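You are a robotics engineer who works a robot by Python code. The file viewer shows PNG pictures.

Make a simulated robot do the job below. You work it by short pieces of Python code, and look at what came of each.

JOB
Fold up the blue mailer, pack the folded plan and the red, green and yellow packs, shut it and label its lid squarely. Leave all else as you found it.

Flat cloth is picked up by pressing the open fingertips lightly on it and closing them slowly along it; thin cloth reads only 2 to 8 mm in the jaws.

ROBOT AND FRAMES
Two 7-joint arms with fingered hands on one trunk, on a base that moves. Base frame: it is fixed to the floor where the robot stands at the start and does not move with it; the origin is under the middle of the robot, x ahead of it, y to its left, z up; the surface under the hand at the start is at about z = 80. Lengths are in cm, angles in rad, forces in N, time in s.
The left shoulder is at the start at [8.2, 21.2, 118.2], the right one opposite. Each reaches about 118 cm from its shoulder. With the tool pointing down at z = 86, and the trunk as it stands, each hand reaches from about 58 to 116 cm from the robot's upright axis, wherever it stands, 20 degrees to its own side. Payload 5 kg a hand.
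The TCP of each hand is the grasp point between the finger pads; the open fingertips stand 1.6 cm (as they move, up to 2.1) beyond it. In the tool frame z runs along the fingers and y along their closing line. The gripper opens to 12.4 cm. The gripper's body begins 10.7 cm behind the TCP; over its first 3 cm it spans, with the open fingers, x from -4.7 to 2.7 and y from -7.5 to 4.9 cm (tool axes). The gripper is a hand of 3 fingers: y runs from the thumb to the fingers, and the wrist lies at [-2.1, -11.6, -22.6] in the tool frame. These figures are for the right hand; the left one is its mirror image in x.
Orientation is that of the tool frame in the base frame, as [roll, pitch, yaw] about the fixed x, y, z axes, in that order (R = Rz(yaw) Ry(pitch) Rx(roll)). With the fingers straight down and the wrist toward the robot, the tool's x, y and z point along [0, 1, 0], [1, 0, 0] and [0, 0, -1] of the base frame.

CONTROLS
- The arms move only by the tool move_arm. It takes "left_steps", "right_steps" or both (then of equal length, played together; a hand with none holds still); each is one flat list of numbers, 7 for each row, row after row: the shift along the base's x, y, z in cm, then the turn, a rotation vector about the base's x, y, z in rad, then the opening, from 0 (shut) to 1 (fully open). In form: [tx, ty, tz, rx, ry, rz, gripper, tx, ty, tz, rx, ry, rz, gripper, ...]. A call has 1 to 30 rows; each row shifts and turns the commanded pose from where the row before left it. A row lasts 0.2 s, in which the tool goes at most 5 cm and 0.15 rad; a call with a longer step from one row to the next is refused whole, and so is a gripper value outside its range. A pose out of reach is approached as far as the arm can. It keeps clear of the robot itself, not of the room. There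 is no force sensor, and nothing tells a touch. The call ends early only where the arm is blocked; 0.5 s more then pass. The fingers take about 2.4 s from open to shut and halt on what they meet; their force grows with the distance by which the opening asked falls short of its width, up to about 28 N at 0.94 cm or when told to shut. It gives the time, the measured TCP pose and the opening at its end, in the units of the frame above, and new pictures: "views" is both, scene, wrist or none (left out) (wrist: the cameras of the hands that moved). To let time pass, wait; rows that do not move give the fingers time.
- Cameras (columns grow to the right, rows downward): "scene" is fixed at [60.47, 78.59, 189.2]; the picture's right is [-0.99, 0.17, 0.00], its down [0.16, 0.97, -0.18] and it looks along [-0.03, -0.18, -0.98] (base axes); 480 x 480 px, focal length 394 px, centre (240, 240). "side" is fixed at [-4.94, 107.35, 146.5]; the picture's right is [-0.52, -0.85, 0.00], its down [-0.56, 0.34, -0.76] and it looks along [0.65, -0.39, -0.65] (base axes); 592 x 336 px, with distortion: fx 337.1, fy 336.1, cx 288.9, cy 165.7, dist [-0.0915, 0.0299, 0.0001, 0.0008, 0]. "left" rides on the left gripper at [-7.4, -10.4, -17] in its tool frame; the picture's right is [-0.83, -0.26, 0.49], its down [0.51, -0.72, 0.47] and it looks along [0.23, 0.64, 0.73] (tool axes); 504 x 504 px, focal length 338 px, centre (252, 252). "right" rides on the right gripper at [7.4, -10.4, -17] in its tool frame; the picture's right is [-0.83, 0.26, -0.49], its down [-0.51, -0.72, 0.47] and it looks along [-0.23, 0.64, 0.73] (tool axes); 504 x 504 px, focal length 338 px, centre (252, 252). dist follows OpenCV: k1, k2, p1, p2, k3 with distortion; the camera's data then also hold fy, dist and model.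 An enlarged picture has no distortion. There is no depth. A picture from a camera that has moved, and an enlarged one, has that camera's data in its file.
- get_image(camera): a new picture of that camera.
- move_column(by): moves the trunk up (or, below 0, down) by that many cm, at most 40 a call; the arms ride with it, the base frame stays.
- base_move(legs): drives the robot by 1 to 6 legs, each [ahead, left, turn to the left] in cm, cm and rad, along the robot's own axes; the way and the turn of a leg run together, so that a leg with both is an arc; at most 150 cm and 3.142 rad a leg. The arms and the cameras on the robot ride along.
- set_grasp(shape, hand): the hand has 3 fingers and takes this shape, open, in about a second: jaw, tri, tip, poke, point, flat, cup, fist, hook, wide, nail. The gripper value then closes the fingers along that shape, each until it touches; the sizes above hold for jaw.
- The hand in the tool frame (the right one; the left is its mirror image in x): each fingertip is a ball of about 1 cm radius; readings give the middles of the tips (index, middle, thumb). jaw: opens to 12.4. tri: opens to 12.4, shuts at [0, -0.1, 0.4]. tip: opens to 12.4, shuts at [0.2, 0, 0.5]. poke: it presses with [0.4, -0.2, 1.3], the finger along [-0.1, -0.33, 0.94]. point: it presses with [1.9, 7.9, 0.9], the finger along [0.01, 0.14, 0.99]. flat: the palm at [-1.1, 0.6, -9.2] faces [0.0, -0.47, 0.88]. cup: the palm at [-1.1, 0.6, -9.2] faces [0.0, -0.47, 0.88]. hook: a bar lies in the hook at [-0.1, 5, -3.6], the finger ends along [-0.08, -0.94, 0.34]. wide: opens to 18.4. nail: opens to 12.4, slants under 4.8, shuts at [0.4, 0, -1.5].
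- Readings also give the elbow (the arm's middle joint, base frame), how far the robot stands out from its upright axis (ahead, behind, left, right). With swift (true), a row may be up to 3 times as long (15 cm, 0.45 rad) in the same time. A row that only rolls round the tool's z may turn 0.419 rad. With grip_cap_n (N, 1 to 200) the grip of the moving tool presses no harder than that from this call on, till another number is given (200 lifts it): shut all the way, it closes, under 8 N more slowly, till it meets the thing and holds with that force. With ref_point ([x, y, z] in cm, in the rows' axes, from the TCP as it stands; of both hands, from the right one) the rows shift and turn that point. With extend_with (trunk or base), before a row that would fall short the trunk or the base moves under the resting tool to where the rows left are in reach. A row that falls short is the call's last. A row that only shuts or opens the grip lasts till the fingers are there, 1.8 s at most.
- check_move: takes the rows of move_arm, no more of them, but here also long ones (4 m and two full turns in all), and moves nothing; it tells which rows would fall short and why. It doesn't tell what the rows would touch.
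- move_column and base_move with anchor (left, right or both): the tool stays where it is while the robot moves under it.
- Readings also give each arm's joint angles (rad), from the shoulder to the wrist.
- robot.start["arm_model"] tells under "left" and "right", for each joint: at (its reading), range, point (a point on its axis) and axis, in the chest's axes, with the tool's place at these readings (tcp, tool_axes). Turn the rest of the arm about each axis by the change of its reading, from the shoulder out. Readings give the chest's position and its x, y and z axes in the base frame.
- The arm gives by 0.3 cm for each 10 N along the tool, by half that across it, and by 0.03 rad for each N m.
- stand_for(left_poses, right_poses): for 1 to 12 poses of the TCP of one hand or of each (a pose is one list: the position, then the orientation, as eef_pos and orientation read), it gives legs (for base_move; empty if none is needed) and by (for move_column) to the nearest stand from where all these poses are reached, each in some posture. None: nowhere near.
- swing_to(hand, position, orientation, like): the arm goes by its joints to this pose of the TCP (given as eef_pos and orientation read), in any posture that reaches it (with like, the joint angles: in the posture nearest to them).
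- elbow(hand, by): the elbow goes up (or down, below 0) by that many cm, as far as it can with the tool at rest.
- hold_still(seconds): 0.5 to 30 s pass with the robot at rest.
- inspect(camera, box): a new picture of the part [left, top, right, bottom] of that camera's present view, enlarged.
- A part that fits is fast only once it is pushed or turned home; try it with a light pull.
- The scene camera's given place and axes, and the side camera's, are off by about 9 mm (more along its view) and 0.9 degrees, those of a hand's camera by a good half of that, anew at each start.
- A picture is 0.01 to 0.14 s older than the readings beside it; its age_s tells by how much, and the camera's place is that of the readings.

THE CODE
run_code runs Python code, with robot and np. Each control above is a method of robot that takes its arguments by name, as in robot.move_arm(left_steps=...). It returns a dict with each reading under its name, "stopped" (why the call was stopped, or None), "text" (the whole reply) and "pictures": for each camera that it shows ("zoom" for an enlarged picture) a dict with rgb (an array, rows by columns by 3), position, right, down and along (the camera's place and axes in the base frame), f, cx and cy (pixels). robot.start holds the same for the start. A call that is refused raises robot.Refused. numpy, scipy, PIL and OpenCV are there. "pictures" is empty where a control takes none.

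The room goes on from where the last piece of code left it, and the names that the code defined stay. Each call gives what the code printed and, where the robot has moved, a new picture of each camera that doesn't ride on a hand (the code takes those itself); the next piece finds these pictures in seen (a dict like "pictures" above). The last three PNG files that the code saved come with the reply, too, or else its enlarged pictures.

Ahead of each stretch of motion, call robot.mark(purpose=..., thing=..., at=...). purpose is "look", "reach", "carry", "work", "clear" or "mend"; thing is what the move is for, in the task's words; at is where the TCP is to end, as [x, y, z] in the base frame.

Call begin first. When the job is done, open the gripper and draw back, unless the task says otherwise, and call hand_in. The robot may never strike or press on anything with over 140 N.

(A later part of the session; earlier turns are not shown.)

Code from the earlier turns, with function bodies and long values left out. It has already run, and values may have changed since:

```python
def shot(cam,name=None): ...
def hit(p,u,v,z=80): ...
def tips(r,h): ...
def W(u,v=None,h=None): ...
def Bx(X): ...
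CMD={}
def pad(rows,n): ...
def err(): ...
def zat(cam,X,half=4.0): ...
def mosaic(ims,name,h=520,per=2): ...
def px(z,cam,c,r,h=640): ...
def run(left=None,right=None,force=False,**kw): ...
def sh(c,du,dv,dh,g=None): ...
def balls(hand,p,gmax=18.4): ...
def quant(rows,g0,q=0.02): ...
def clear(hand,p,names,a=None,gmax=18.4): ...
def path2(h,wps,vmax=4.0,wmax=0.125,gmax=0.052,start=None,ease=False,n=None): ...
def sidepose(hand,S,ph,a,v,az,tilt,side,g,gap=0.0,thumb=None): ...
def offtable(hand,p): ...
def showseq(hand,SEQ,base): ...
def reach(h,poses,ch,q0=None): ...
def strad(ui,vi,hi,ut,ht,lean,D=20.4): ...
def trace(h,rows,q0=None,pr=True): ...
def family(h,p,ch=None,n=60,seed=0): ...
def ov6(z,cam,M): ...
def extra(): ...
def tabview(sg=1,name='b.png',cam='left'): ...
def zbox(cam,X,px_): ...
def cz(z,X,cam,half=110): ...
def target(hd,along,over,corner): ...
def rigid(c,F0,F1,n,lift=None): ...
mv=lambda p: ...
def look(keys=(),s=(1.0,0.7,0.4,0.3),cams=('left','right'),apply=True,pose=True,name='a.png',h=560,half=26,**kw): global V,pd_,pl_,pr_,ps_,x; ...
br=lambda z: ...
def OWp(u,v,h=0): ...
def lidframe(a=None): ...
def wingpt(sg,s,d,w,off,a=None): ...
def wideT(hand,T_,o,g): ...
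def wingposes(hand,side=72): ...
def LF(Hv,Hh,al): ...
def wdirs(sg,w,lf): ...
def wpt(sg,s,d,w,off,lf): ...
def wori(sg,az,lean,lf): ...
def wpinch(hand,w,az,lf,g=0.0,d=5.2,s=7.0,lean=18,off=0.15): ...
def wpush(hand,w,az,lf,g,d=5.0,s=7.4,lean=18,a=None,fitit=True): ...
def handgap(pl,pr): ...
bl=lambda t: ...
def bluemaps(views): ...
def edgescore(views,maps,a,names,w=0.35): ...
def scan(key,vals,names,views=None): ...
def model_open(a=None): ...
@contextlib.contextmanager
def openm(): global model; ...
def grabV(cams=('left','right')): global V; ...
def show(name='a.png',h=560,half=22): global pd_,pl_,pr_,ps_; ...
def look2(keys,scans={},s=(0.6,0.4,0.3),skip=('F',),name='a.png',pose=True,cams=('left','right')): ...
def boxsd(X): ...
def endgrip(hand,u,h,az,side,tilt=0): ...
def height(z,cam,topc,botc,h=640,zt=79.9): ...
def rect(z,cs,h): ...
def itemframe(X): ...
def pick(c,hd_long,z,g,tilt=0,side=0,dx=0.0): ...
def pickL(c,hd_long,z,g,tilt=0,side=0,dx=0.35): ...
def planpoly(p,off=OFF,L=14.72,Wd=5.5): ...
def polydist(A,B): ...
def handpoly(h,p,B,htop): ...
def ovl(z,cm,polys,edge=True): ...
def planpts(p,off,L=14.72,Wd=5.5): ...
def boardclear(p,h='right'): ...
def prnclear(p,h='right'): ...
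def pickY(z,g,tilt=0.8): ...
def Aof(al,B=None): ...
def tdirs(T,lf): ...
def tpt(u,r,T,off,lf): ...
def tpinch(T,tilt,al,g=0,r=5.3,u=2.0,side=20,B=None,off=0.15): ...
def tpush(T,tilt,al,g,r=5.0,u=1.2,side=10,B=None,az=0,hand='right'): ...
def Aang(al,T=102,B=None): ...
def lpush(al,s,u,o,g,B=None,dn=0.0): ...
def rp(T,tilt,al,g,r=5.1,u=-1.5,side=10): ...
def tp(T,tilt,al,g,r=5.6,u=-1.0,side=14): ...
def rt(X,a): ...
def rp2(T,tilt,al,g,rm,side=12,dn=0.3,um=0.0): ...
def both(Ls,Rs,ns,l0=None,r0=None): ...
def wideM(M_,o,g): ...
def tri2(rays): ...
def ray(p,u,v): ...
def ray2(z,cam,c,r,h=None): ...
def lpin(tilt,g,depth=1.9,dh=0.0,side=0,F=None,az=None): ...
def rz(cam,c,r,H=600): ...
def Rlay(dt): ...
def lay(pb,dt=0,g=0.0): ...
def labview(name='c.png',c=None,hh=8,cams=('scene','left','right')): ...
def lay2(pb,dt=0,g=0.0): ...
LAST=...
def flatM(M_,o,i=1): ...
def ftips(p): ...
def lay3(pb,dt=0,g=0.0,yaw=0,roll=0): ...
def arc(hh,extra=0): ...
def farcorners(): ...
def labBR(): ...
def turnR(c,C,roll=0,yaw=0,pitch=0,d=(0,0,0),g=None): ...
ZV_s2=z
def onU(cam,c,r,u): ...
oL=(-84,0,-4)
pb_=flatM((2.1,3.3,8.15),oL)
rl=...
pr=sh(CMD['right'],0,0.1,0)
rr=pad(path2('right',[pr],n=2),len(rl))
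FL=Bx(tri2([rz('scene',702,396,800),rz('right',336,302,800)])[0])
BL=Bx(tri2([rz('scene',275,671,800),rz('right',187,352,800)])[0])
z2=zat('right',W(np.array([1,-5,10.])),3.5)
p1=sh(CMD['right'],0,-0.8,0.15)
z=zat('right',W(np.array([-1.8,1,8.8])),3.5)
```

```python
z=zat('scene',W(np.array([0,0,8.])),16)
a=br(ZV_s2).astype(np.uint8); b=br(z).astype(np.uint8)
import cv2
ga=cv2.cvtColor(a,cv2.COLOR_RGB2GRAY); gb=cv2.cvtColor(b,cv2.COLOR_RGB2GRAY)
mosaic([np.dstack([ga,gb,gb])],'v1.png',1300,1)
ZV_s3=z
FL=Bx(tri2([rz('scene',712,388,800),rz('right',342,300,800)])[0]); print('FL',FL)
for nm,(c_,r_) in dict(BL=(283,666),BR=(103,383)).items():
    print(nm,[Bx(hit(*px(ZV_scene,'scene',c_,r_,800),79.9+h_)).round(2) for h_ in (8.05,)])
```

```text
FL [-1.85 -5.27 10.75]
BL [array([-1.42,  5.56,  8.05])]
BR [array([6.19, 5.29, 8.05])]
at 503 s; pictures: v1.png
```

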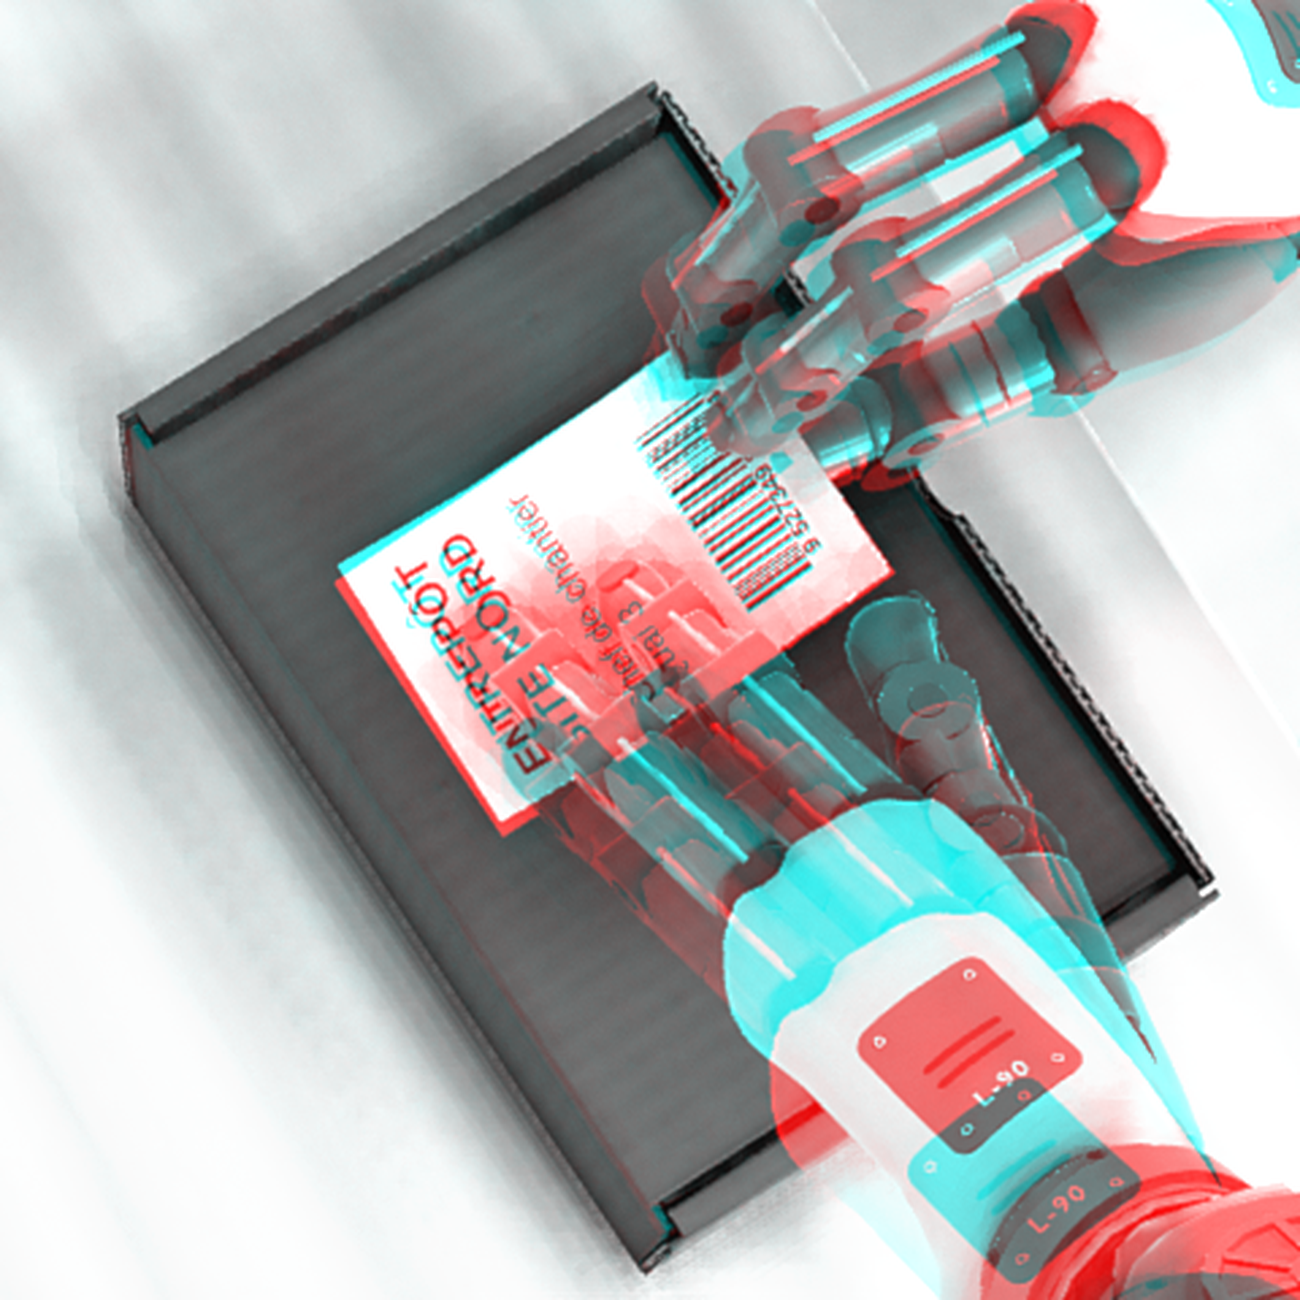

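```python
p1=sh(CMD['right'],0,-0.9,0.15)
robot.mark(purpose='clear',thing='slide the thumb out from under the label',at=[float(v) for v in p1[0]])
ok=run(right=path2('right',[p1],n=4)); err()
print([Bx(t).round(2) for t in tips(LAST,'right')],[Bx(t).round(2) for t in tips(LAST,'left')])
labview('v0.png',(2,0,8.3),9); print(labBR())
z=zat('right',W(np.array([-1.8,1,8.8])),3.5); mosaic([br(z)],'v1.png',1000,1)
```

```text
l meas-cmd B [0.02 0.01 0.25] rot [ 0.52 -1.25 -0.23]
r meas-cmd B [-0.21 -0.14  0.16] rot [ 0.1  -0.09  0.16]
[array([ 2.66, -4.96, 13.53]), array([ 4.96, -5.49, 12.84]), array([ 2.02, -6.67,  9.99])] [array([1.17, 0.1 , 9.47]), array([2.1 , 3.2 , 8.75]), array([-3.38, -3.88, 12.52])]
(6.12, 5.46)
at 504 s; pictures: scene, side, v0.png, v1.png
```

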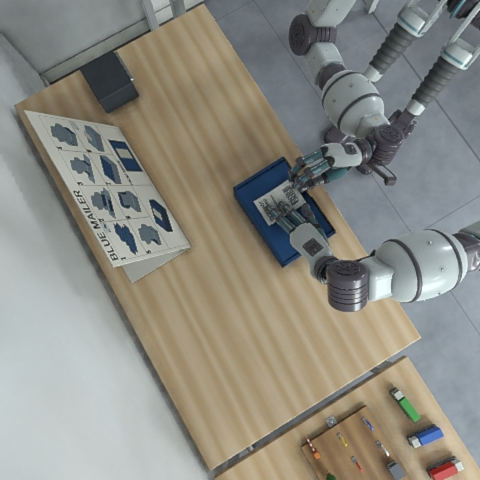

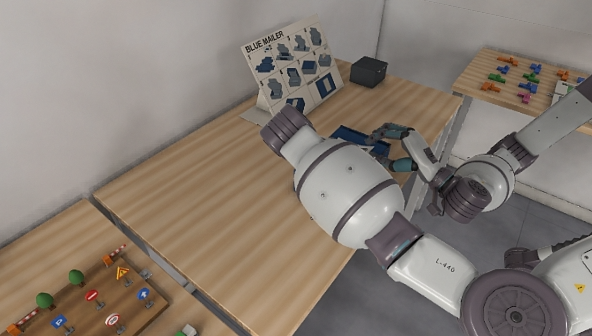

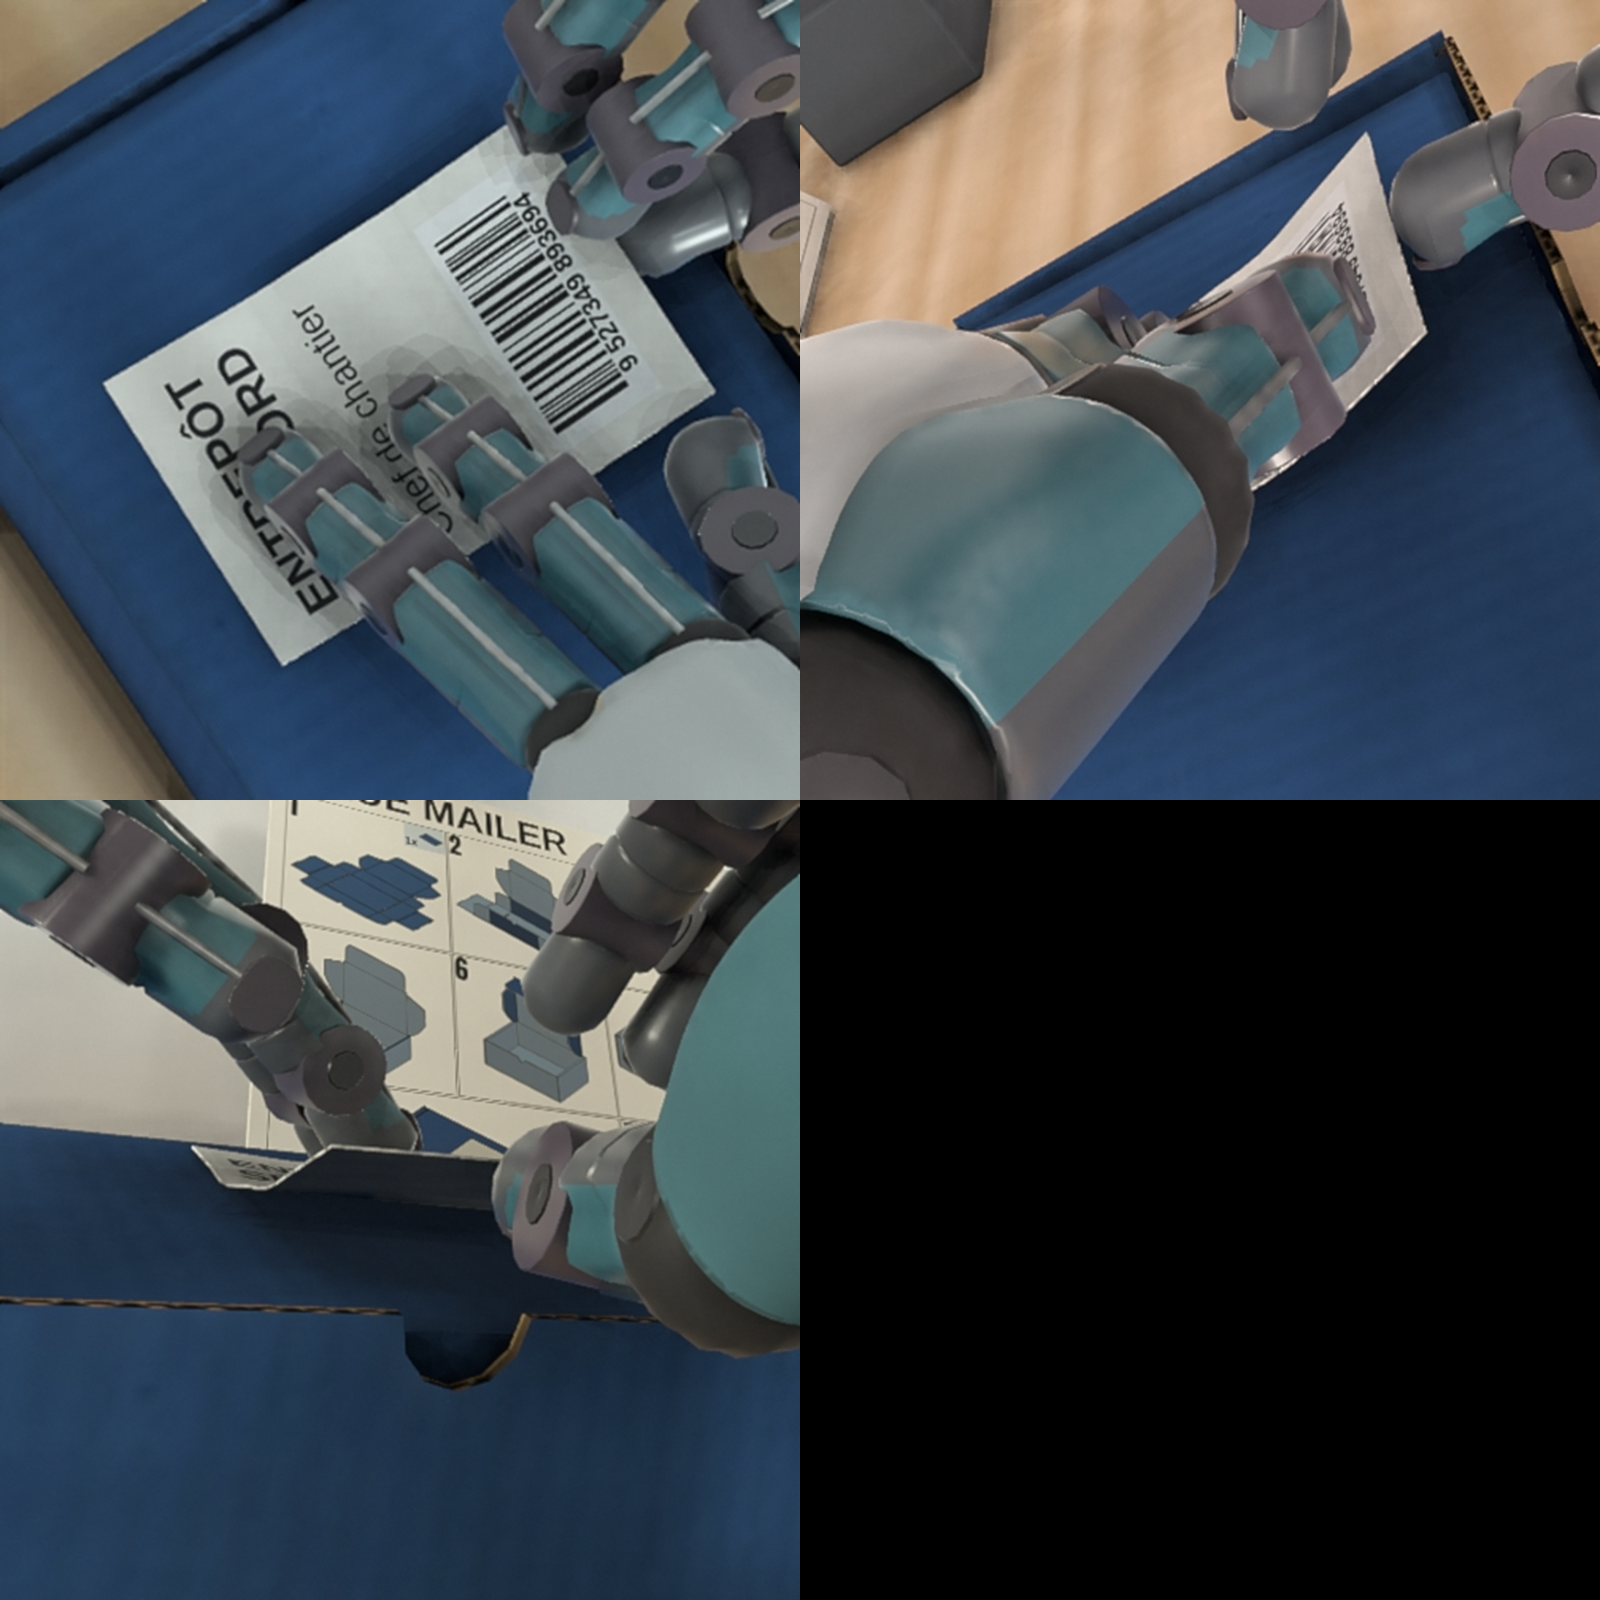

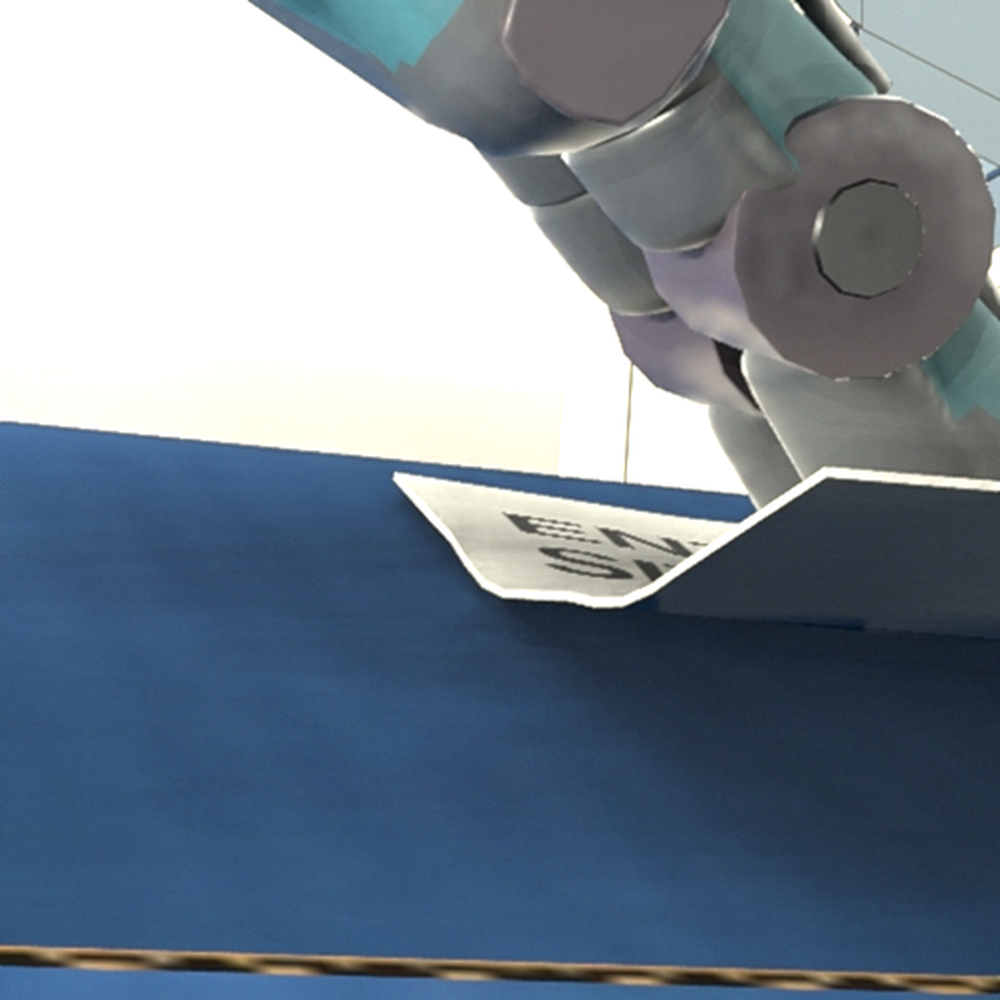

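```python
err()
print([Bx(t).round(2) for t in tips(LAST,'right')],[Bx(t).round(2) for t in tips(LAST,'left')]); print(labBR())
ZV_scene=zat('scene',W(np.array([0,0,8.])),16); ZV_right=shot('right'); ZV_left=shot('left')
mosaic([br(ZV_scene)],'v0.png',1200,1)
mosaic([br(ZV_right),br(ZV_left)],'v1.png',1008,2)
```

```text
l meas-cmd B [0.02 0.01 0.25] rot [ 0.52 -1.25 -0.23]
r meas-cmd B [-0.21 -0.14  0.16] rot [ 0.1  -0.09  0.16]
[array([ 2.66, -4.96, 13.53]), array([ 4.96, -5.49, 12.84]), array([ 2.02, -6.67,  9.99])] [array([1.17, 0.1 , 9.47]), array([2.1 , 3.2 , 8.75]), array([-3.38, -3.88, 12.52])]
(6.11, 5.45)
at 504 s; pictures: v0.png
```

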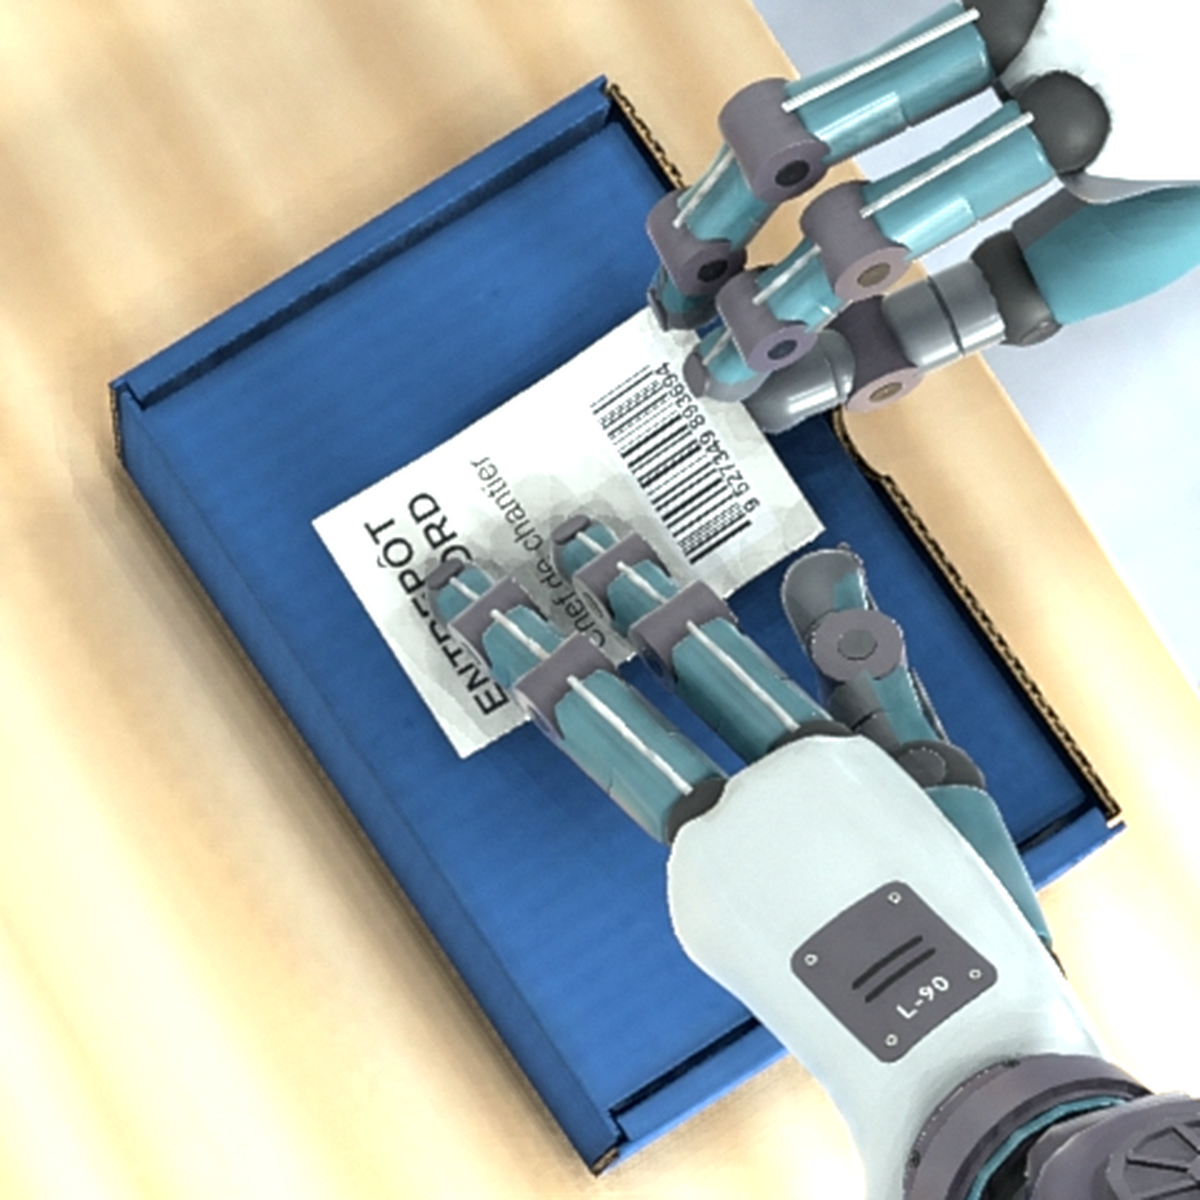

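View v1.png

```text
The path v1.png is not an absolute path, it should start with `/`. Maybe you meant /v1.png?
```

```python
import os; print(os.getcwd())
ims=[]
ZA=zat('right',W(np.array([13,-8,5.])),5); ims.append(br(ZA))
ZB=zat('left',W(np.array([13,-8,7.5])),2.5); ims.append(br(ZB))
ZC=zat('scene',W(np.array([-13,-8,7.9])),3); ims.append(br(ZC))
ZD=zat('scene',W(np.array([13,-8,7.9])),3); ims.append(br(ZD))
mosaic(ims,'v2.png',750,2)
mosaic([br(ZV_right),br(ZV_left)],'v3.png',900,2)
```

```text
/workdir/runs/start0
at 504 s; pictures: v2.png, v3.png
```

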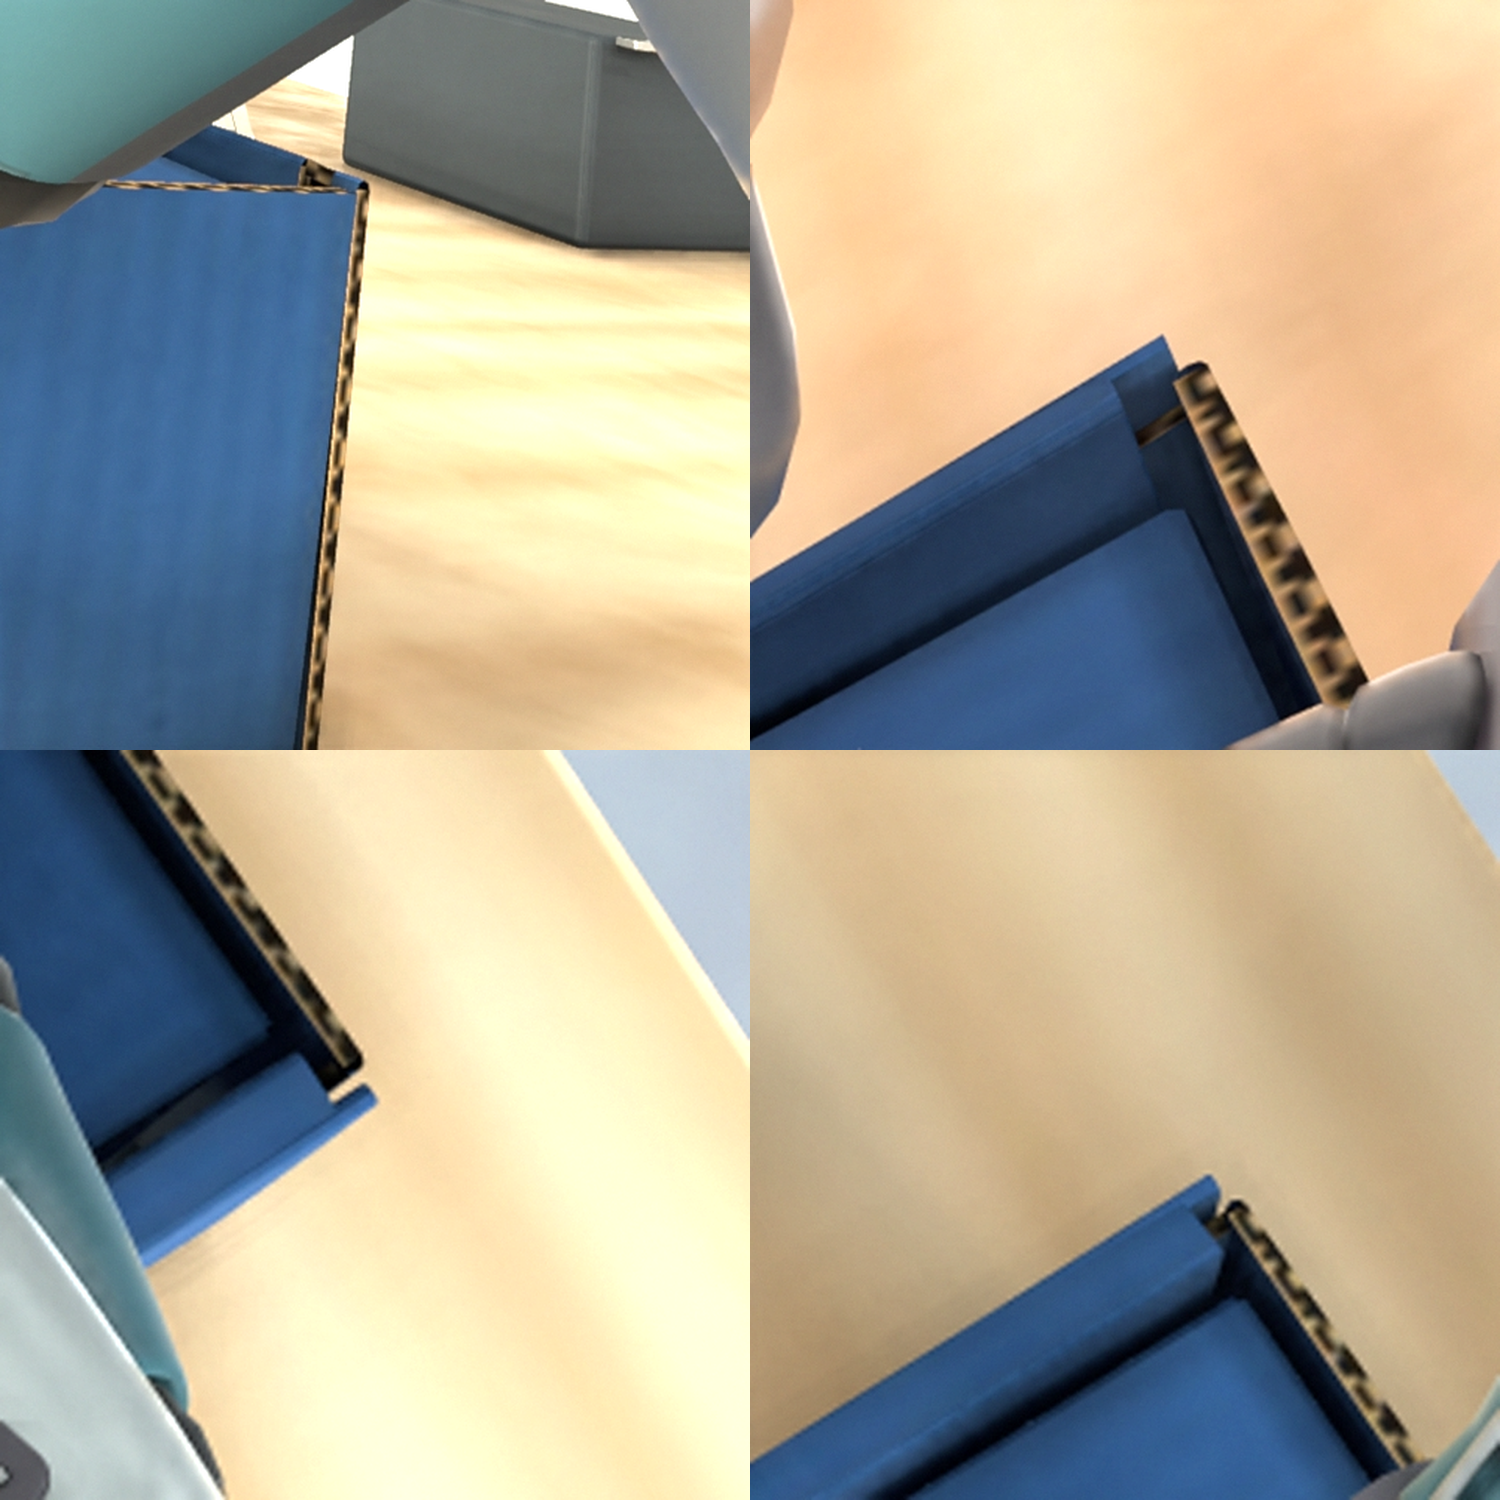

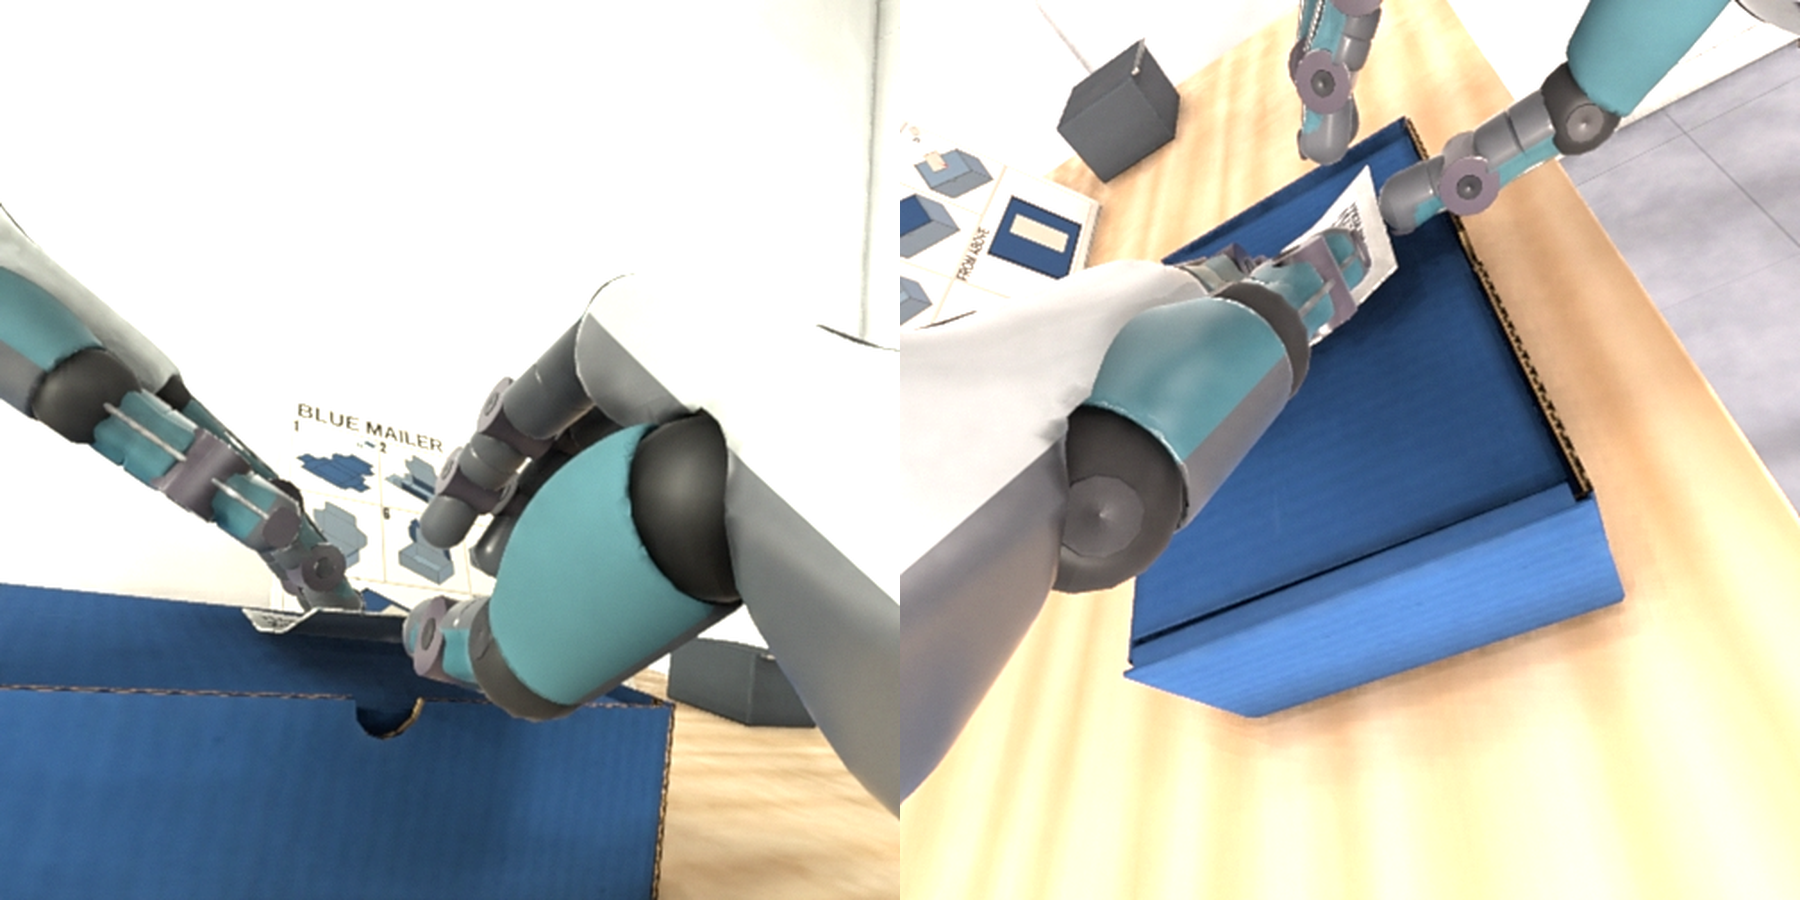

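```python
print('front top L',Bx(hit(*px(ZC,'scene',362,312,750),87.8)).round(2),'side end L',Bx(hit(*px(ZC,'scene',376,350,750),87.9)).round(2))
print('front top R',Bx(hit(*px(ZD,'scene',492,455,750),87.8)).round(2),'side end R',Bx(hit(*px(ZD,'scene',462,425,750),87.9)).round(2))
c0=CMD['right']
def thumbR(T,g,roll=-8,pitch=0):
    q=turnR(c0,(0,0,0),roll=roll,pitch=pitch,g=g); b=balls('right',q)[2]
    return sh(q,*(np.array(T,float)-b))
print(balls('right',c0))
r1=thumbR((3.0,-9.4,10.2),0.10,-3); r2=thumbR((4.2,-10.6,8.6),0.2,-7); r3=thumbR((4.7,-10.2,6.2),0.24); r4=thumbR((4.7,-8.8,6.2),0.24)
for r_ in (r1,r2,r3,r4): print(balls('right',r_).round(1).tolist(),clear('right',r_,['F','L']),offtable('right',r_))
trace('right',[r1,r2,r3,r4])
l1=flatM((2.15,-0.3,8.1),oL); l2=flatM((2.05,-4.05,8.0),oL)
print(ftips(l2),handgap(l1,r1),handgap(l1,r3),handgap(l2,r3),handgap(l2,r4))
trace('left',[l1,l2])
```

```text
front top L [-12.24  -8.2    7.9 ] side end L [-12.65  -8.05   8.  ]
front top R [11.83 -8.49  7.9 ] side end R [12.26 -8.38  8.  ]
[[ 2.86 -4.95 13.41]
 [ 5.15 -5.41 12.66]
 [ 2.23 -6.49  9.8 ]]
[[3.4, -7.9, 13.8], [5.8, -8.3, 13.2], [3.0, -9.4, 10.2]] {'F': (1.39, 'tdist', [3.0, -8.5, 7.8]), 'L': (2.43, 'tdist', [3.0, -7.2, 7.4])} (9.18, 'tdist')
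[[4.9, -8.4, 13.9], [7.2, -8.9, 13.4], [4.2, -10.6, 8.6]] {'F': (1.11, 'tdist', [4.2, -8.5, 7.8]), 'L': (2.48, 'tdist', [4.2, -7.2, 7.4])} (7.55, 'tdist')
[[5.4, -7.7, 12.2], [7.8, -8.2, 11.8], [4.7, -10.2, 6.2]] {'F': (0.7, 'tdist', [4.7, -8.4, 6.3]), 'L': (2.11, 'tdist', [4.7, -7.2, 7.4])} (5.17, 'tdist')
[[5.4, -6.3, 12.2], [7.8, -6.8, 11.8], [4.7, -8.8, 6.2]] {'F': (-0.7, 'tdist', [4.7, -8.3, 6.2]), 'L': (0.87, 'tdist', [4.7, -7.2, 7.4])} (5.17, 'tdist')
[ 0.75  0.22 -1.08  1.98 -1.44 -1.62  1.5 ] 0.0 [ 43. -41.  -1.]
[ 0.73  0.26 -1.09  2.   -1.46 -1.62  1.46] 0.001 [ 44. -42.  -1.]
[ 0.73  0.28 -1.09  1.97 -1.46 -1.61  1.49] 0.0 [ 45. -42.  -1.]
[ 0.74  0.28 -1.08  1.95 -1.44 -1.6   1.5 ] 0.001 [ 45. -41.  -0.]
[[  1.13  -7.19   8.81]
 [  2.05  -4.05   8.  ]
 [ -3.43 -11.07  11.88]] (5.1, 'imid', 'idist') (5.9, 'imid', 'idist') (4.5, 'idist', 'tdist') (3.8, 'idist', 'tdist')
[ 1.39  0.64 -0.9   1.5   1.63 -1.49 -1.04] 0.0 [-36. -43.  22.]
[ 1.34  0.71 -0.88  1.61  1.64 -1.47 -1.  ] 0.0 [-38. -46.  22.]
at 504 s; pictures: none, as the robot has not moved
```

```python
robot.mark(purpose='work',thing='press the rest of the label down',at=[float(v) for v in l2[0]])
M=lambda u,v,h: flatM((u,v,h),oL)
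rl=[M(2.2,3.25,9.1),M(2.2,2.4,9.8),M(2.15,0.6,9.85),M(2.15,-0.25,9.4),M(2.15,-0.3,8.8),M(2.15,-0.3,8.35),M(2.15,-0.3,8.1),M(2.15,-0.3,8.1),M(2.15,-0.3,8.1),
    M(2.15,-0.35,9.0),M(2.1,-1.3,9.75),M(2.05,-3.1,9.8),M(2.05,-4.0,9.35),M(2.05,-4.05,8.7),M(2.05,-4.05,8.25),M(2.05,-4.05,8.0),M(2.05,-4.05,8.0),M(2.05,-4.05,8.0)]
rr=quant(path2('right',[r1,r2,r3],n=10,ease=True),CMD['right'][2]); rr[-1]=r3
rr=pad(rr,len(rl))
print(min(handgap(a_,b_)[0] for a_,b_ in zip(rl,rr)),min(clear('right',b_,['F'])['F'][0] for b_ in rr))
ok=run(left=rl,right=rr); err()
print([Bx(t).round(2) for t in tips(LAST,'right')],[Bx(t).round(2) for t in tips(LAST,'left')])
labview('w0.png',(2,-2,8.0),10); print(labBR())
```

```text
4.1 0.7
l meas-cmd B [-0.18  0.02  0.17] rot [ 0.3  -0.69  0.53]
r meas-cmd B [-0.01 -0.06  0.08] rot [-0.31 -0.25  0.  ]
[array([ 5.35, -7.77, 12.14]), array([ 7.79, -8.29, 11.83]), array([  4.68, -10.44,   6.29])] [array([ 0.86, -7.07,  9.07]), array([ 1.94, -3.88,  8.54]), array([ -3.61, -11.1 ,  12.19])]
(6.1, 5.43)
at 508 s; pictures: scene, side, w0.png
```

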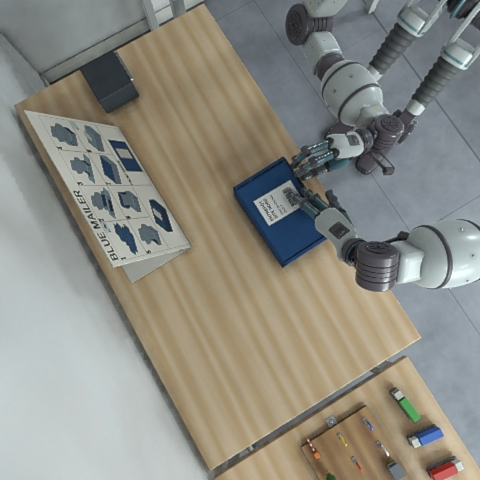

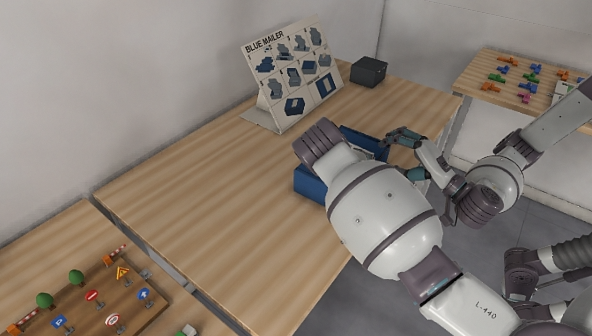

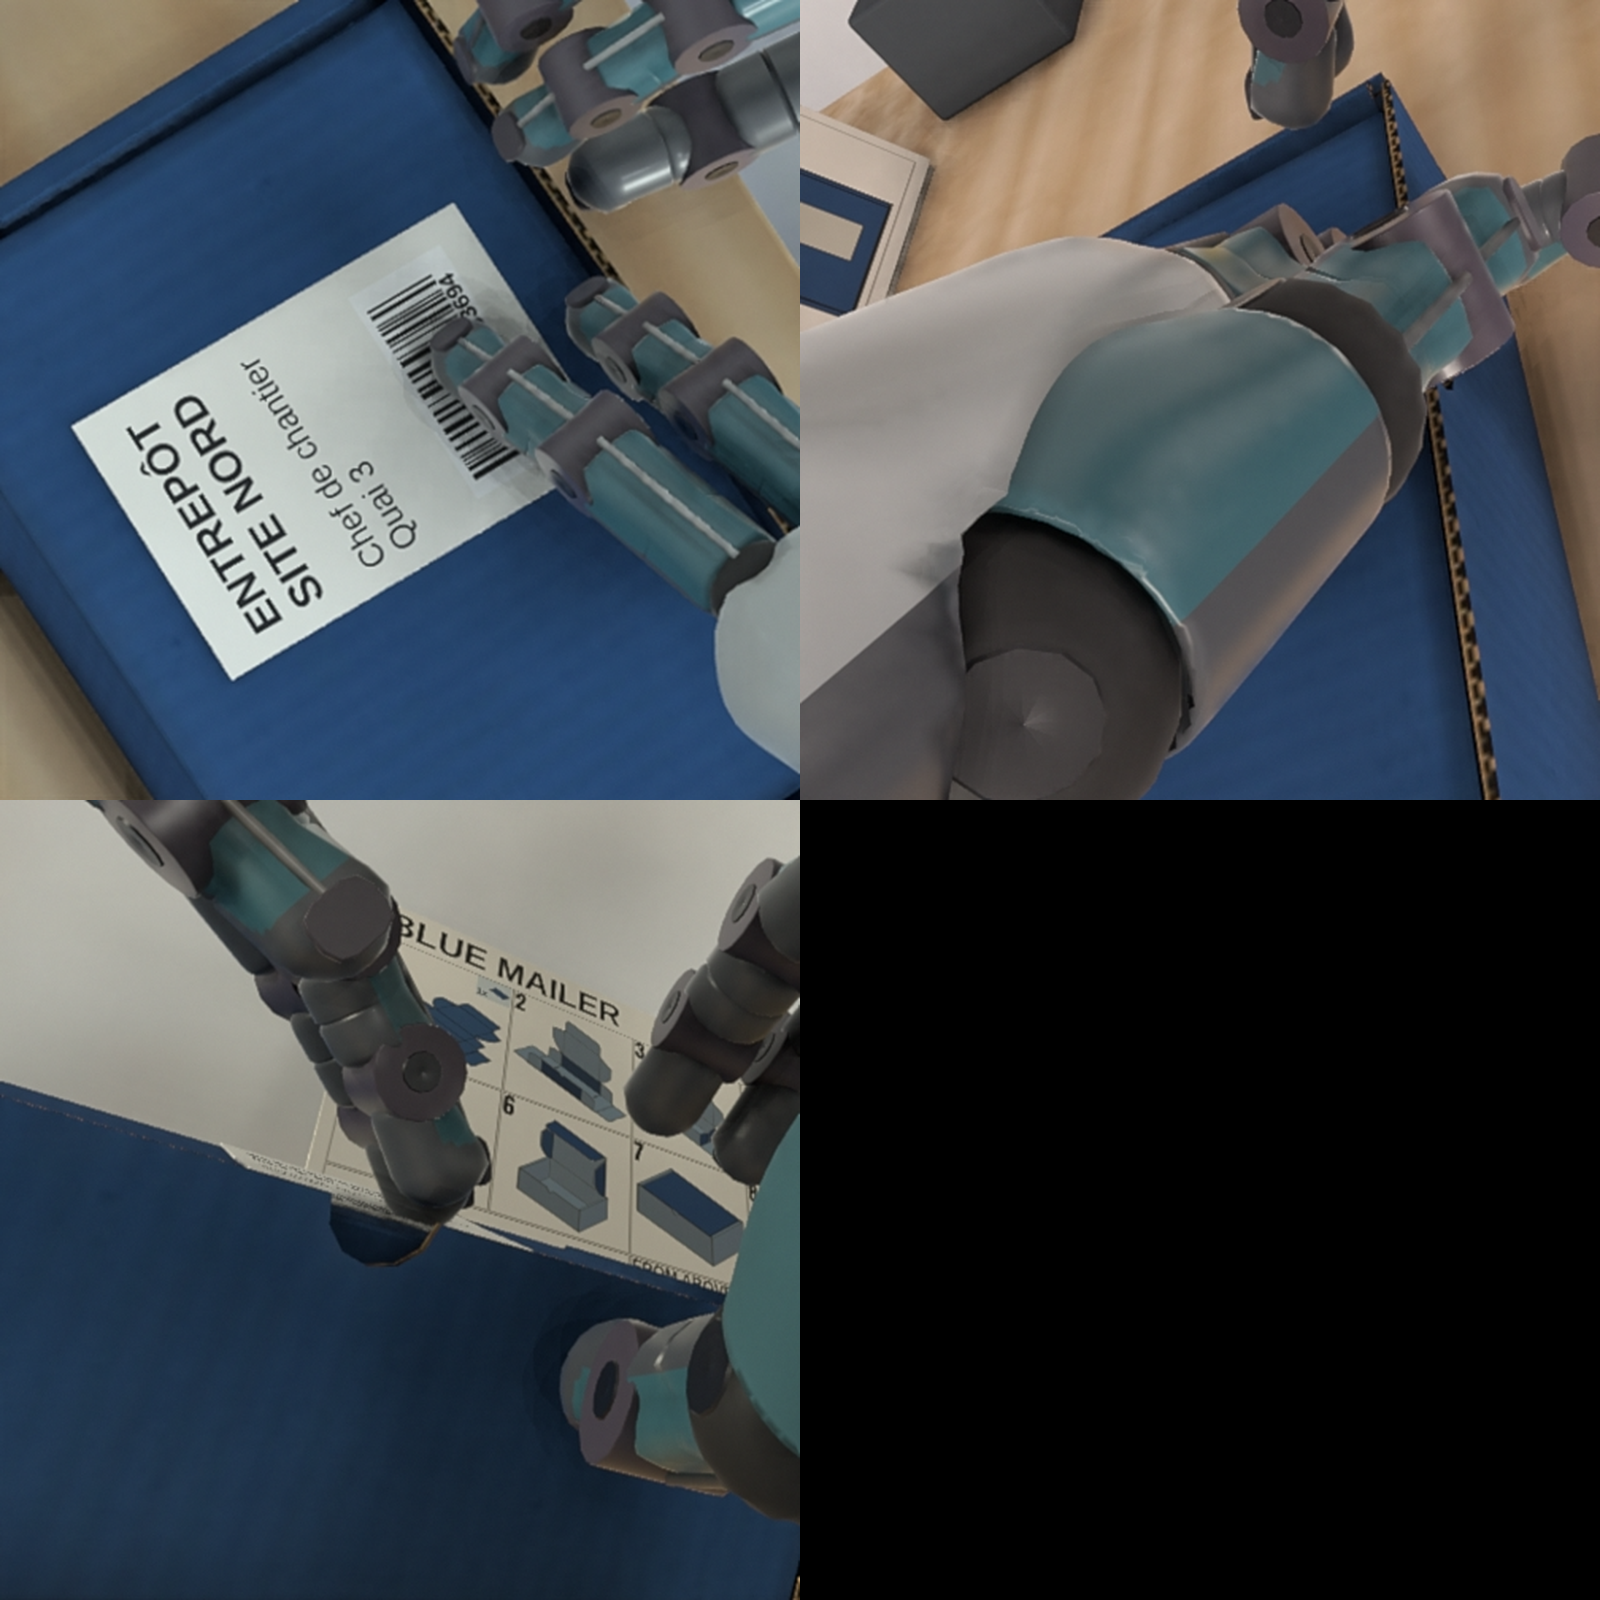

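```python
ZS_a=zat('scene',W(np.array([0,0,8.])),16)
r4=thumbR((4.7,-8.7,6.2),0.24)
robot.mark(purpose='mend',thing='push the mailer\'s front wall upright again',at=[float(v) for v in r4[0]])
rr=[thumbR((4.7,v_,6.2),0.24) for v_ in (-9.7,-9.25,-8.95,-8.7,-8.7)]
rl=pad([M(2.05,-4.05,7.88),M(2.05,-4.05,7.78)],len(rr))
ok=run(left=rl,right=rr); err()
print([Bx(t).round(2) for t in tips(LAST,'right')],[Bx(t).round(2) for t in tips(LAST,'left')]); print(labBR())
ZS_b=zat('scene',W(np.array([0,0,8.])),16)
ga=cv2.cvtColor(br(ZS_a).astype(np.uint8),cv2.COLOR_RGB2GRAY); gb=cv2.cvtColor(br(ZS_b).astype(np.uint8),cv2.COLOR_RGB2GRAY)
mosaic([np.dstack([ga,gb,gb])],'w1.png',1200,1)
ZD=zat('scene',W(np.array([13,-8,7.9])),3); ZB=zat('left',W(np.array([13,-8,7.5])),2.5)
mosaic([br(ZD),br(ZB)],'w2.png',750,2)
```

```text
l meas-cmd B [-0.07  0.1   0.35] rot [ 0.37 -1.32  0.8 ]
r meas-cmd B [-0.24 -0.32  0.1 ] rot [-0.58 -0.2   0.29]
[array([ 5.11, -6.52, 12.15]), array([ 7.55, -7.02, 11.84]), array([ 4.56, -9.13,  6.21])] [array([ 0.93, -6.94,  9.16]), array([ 1.91, -3.69,  8.51]), array([ -3.56, -11.  ,  12.23])]
(6.08, 5.58)
at 509 s; pictures: scene, side, w1.png, w2.png
```

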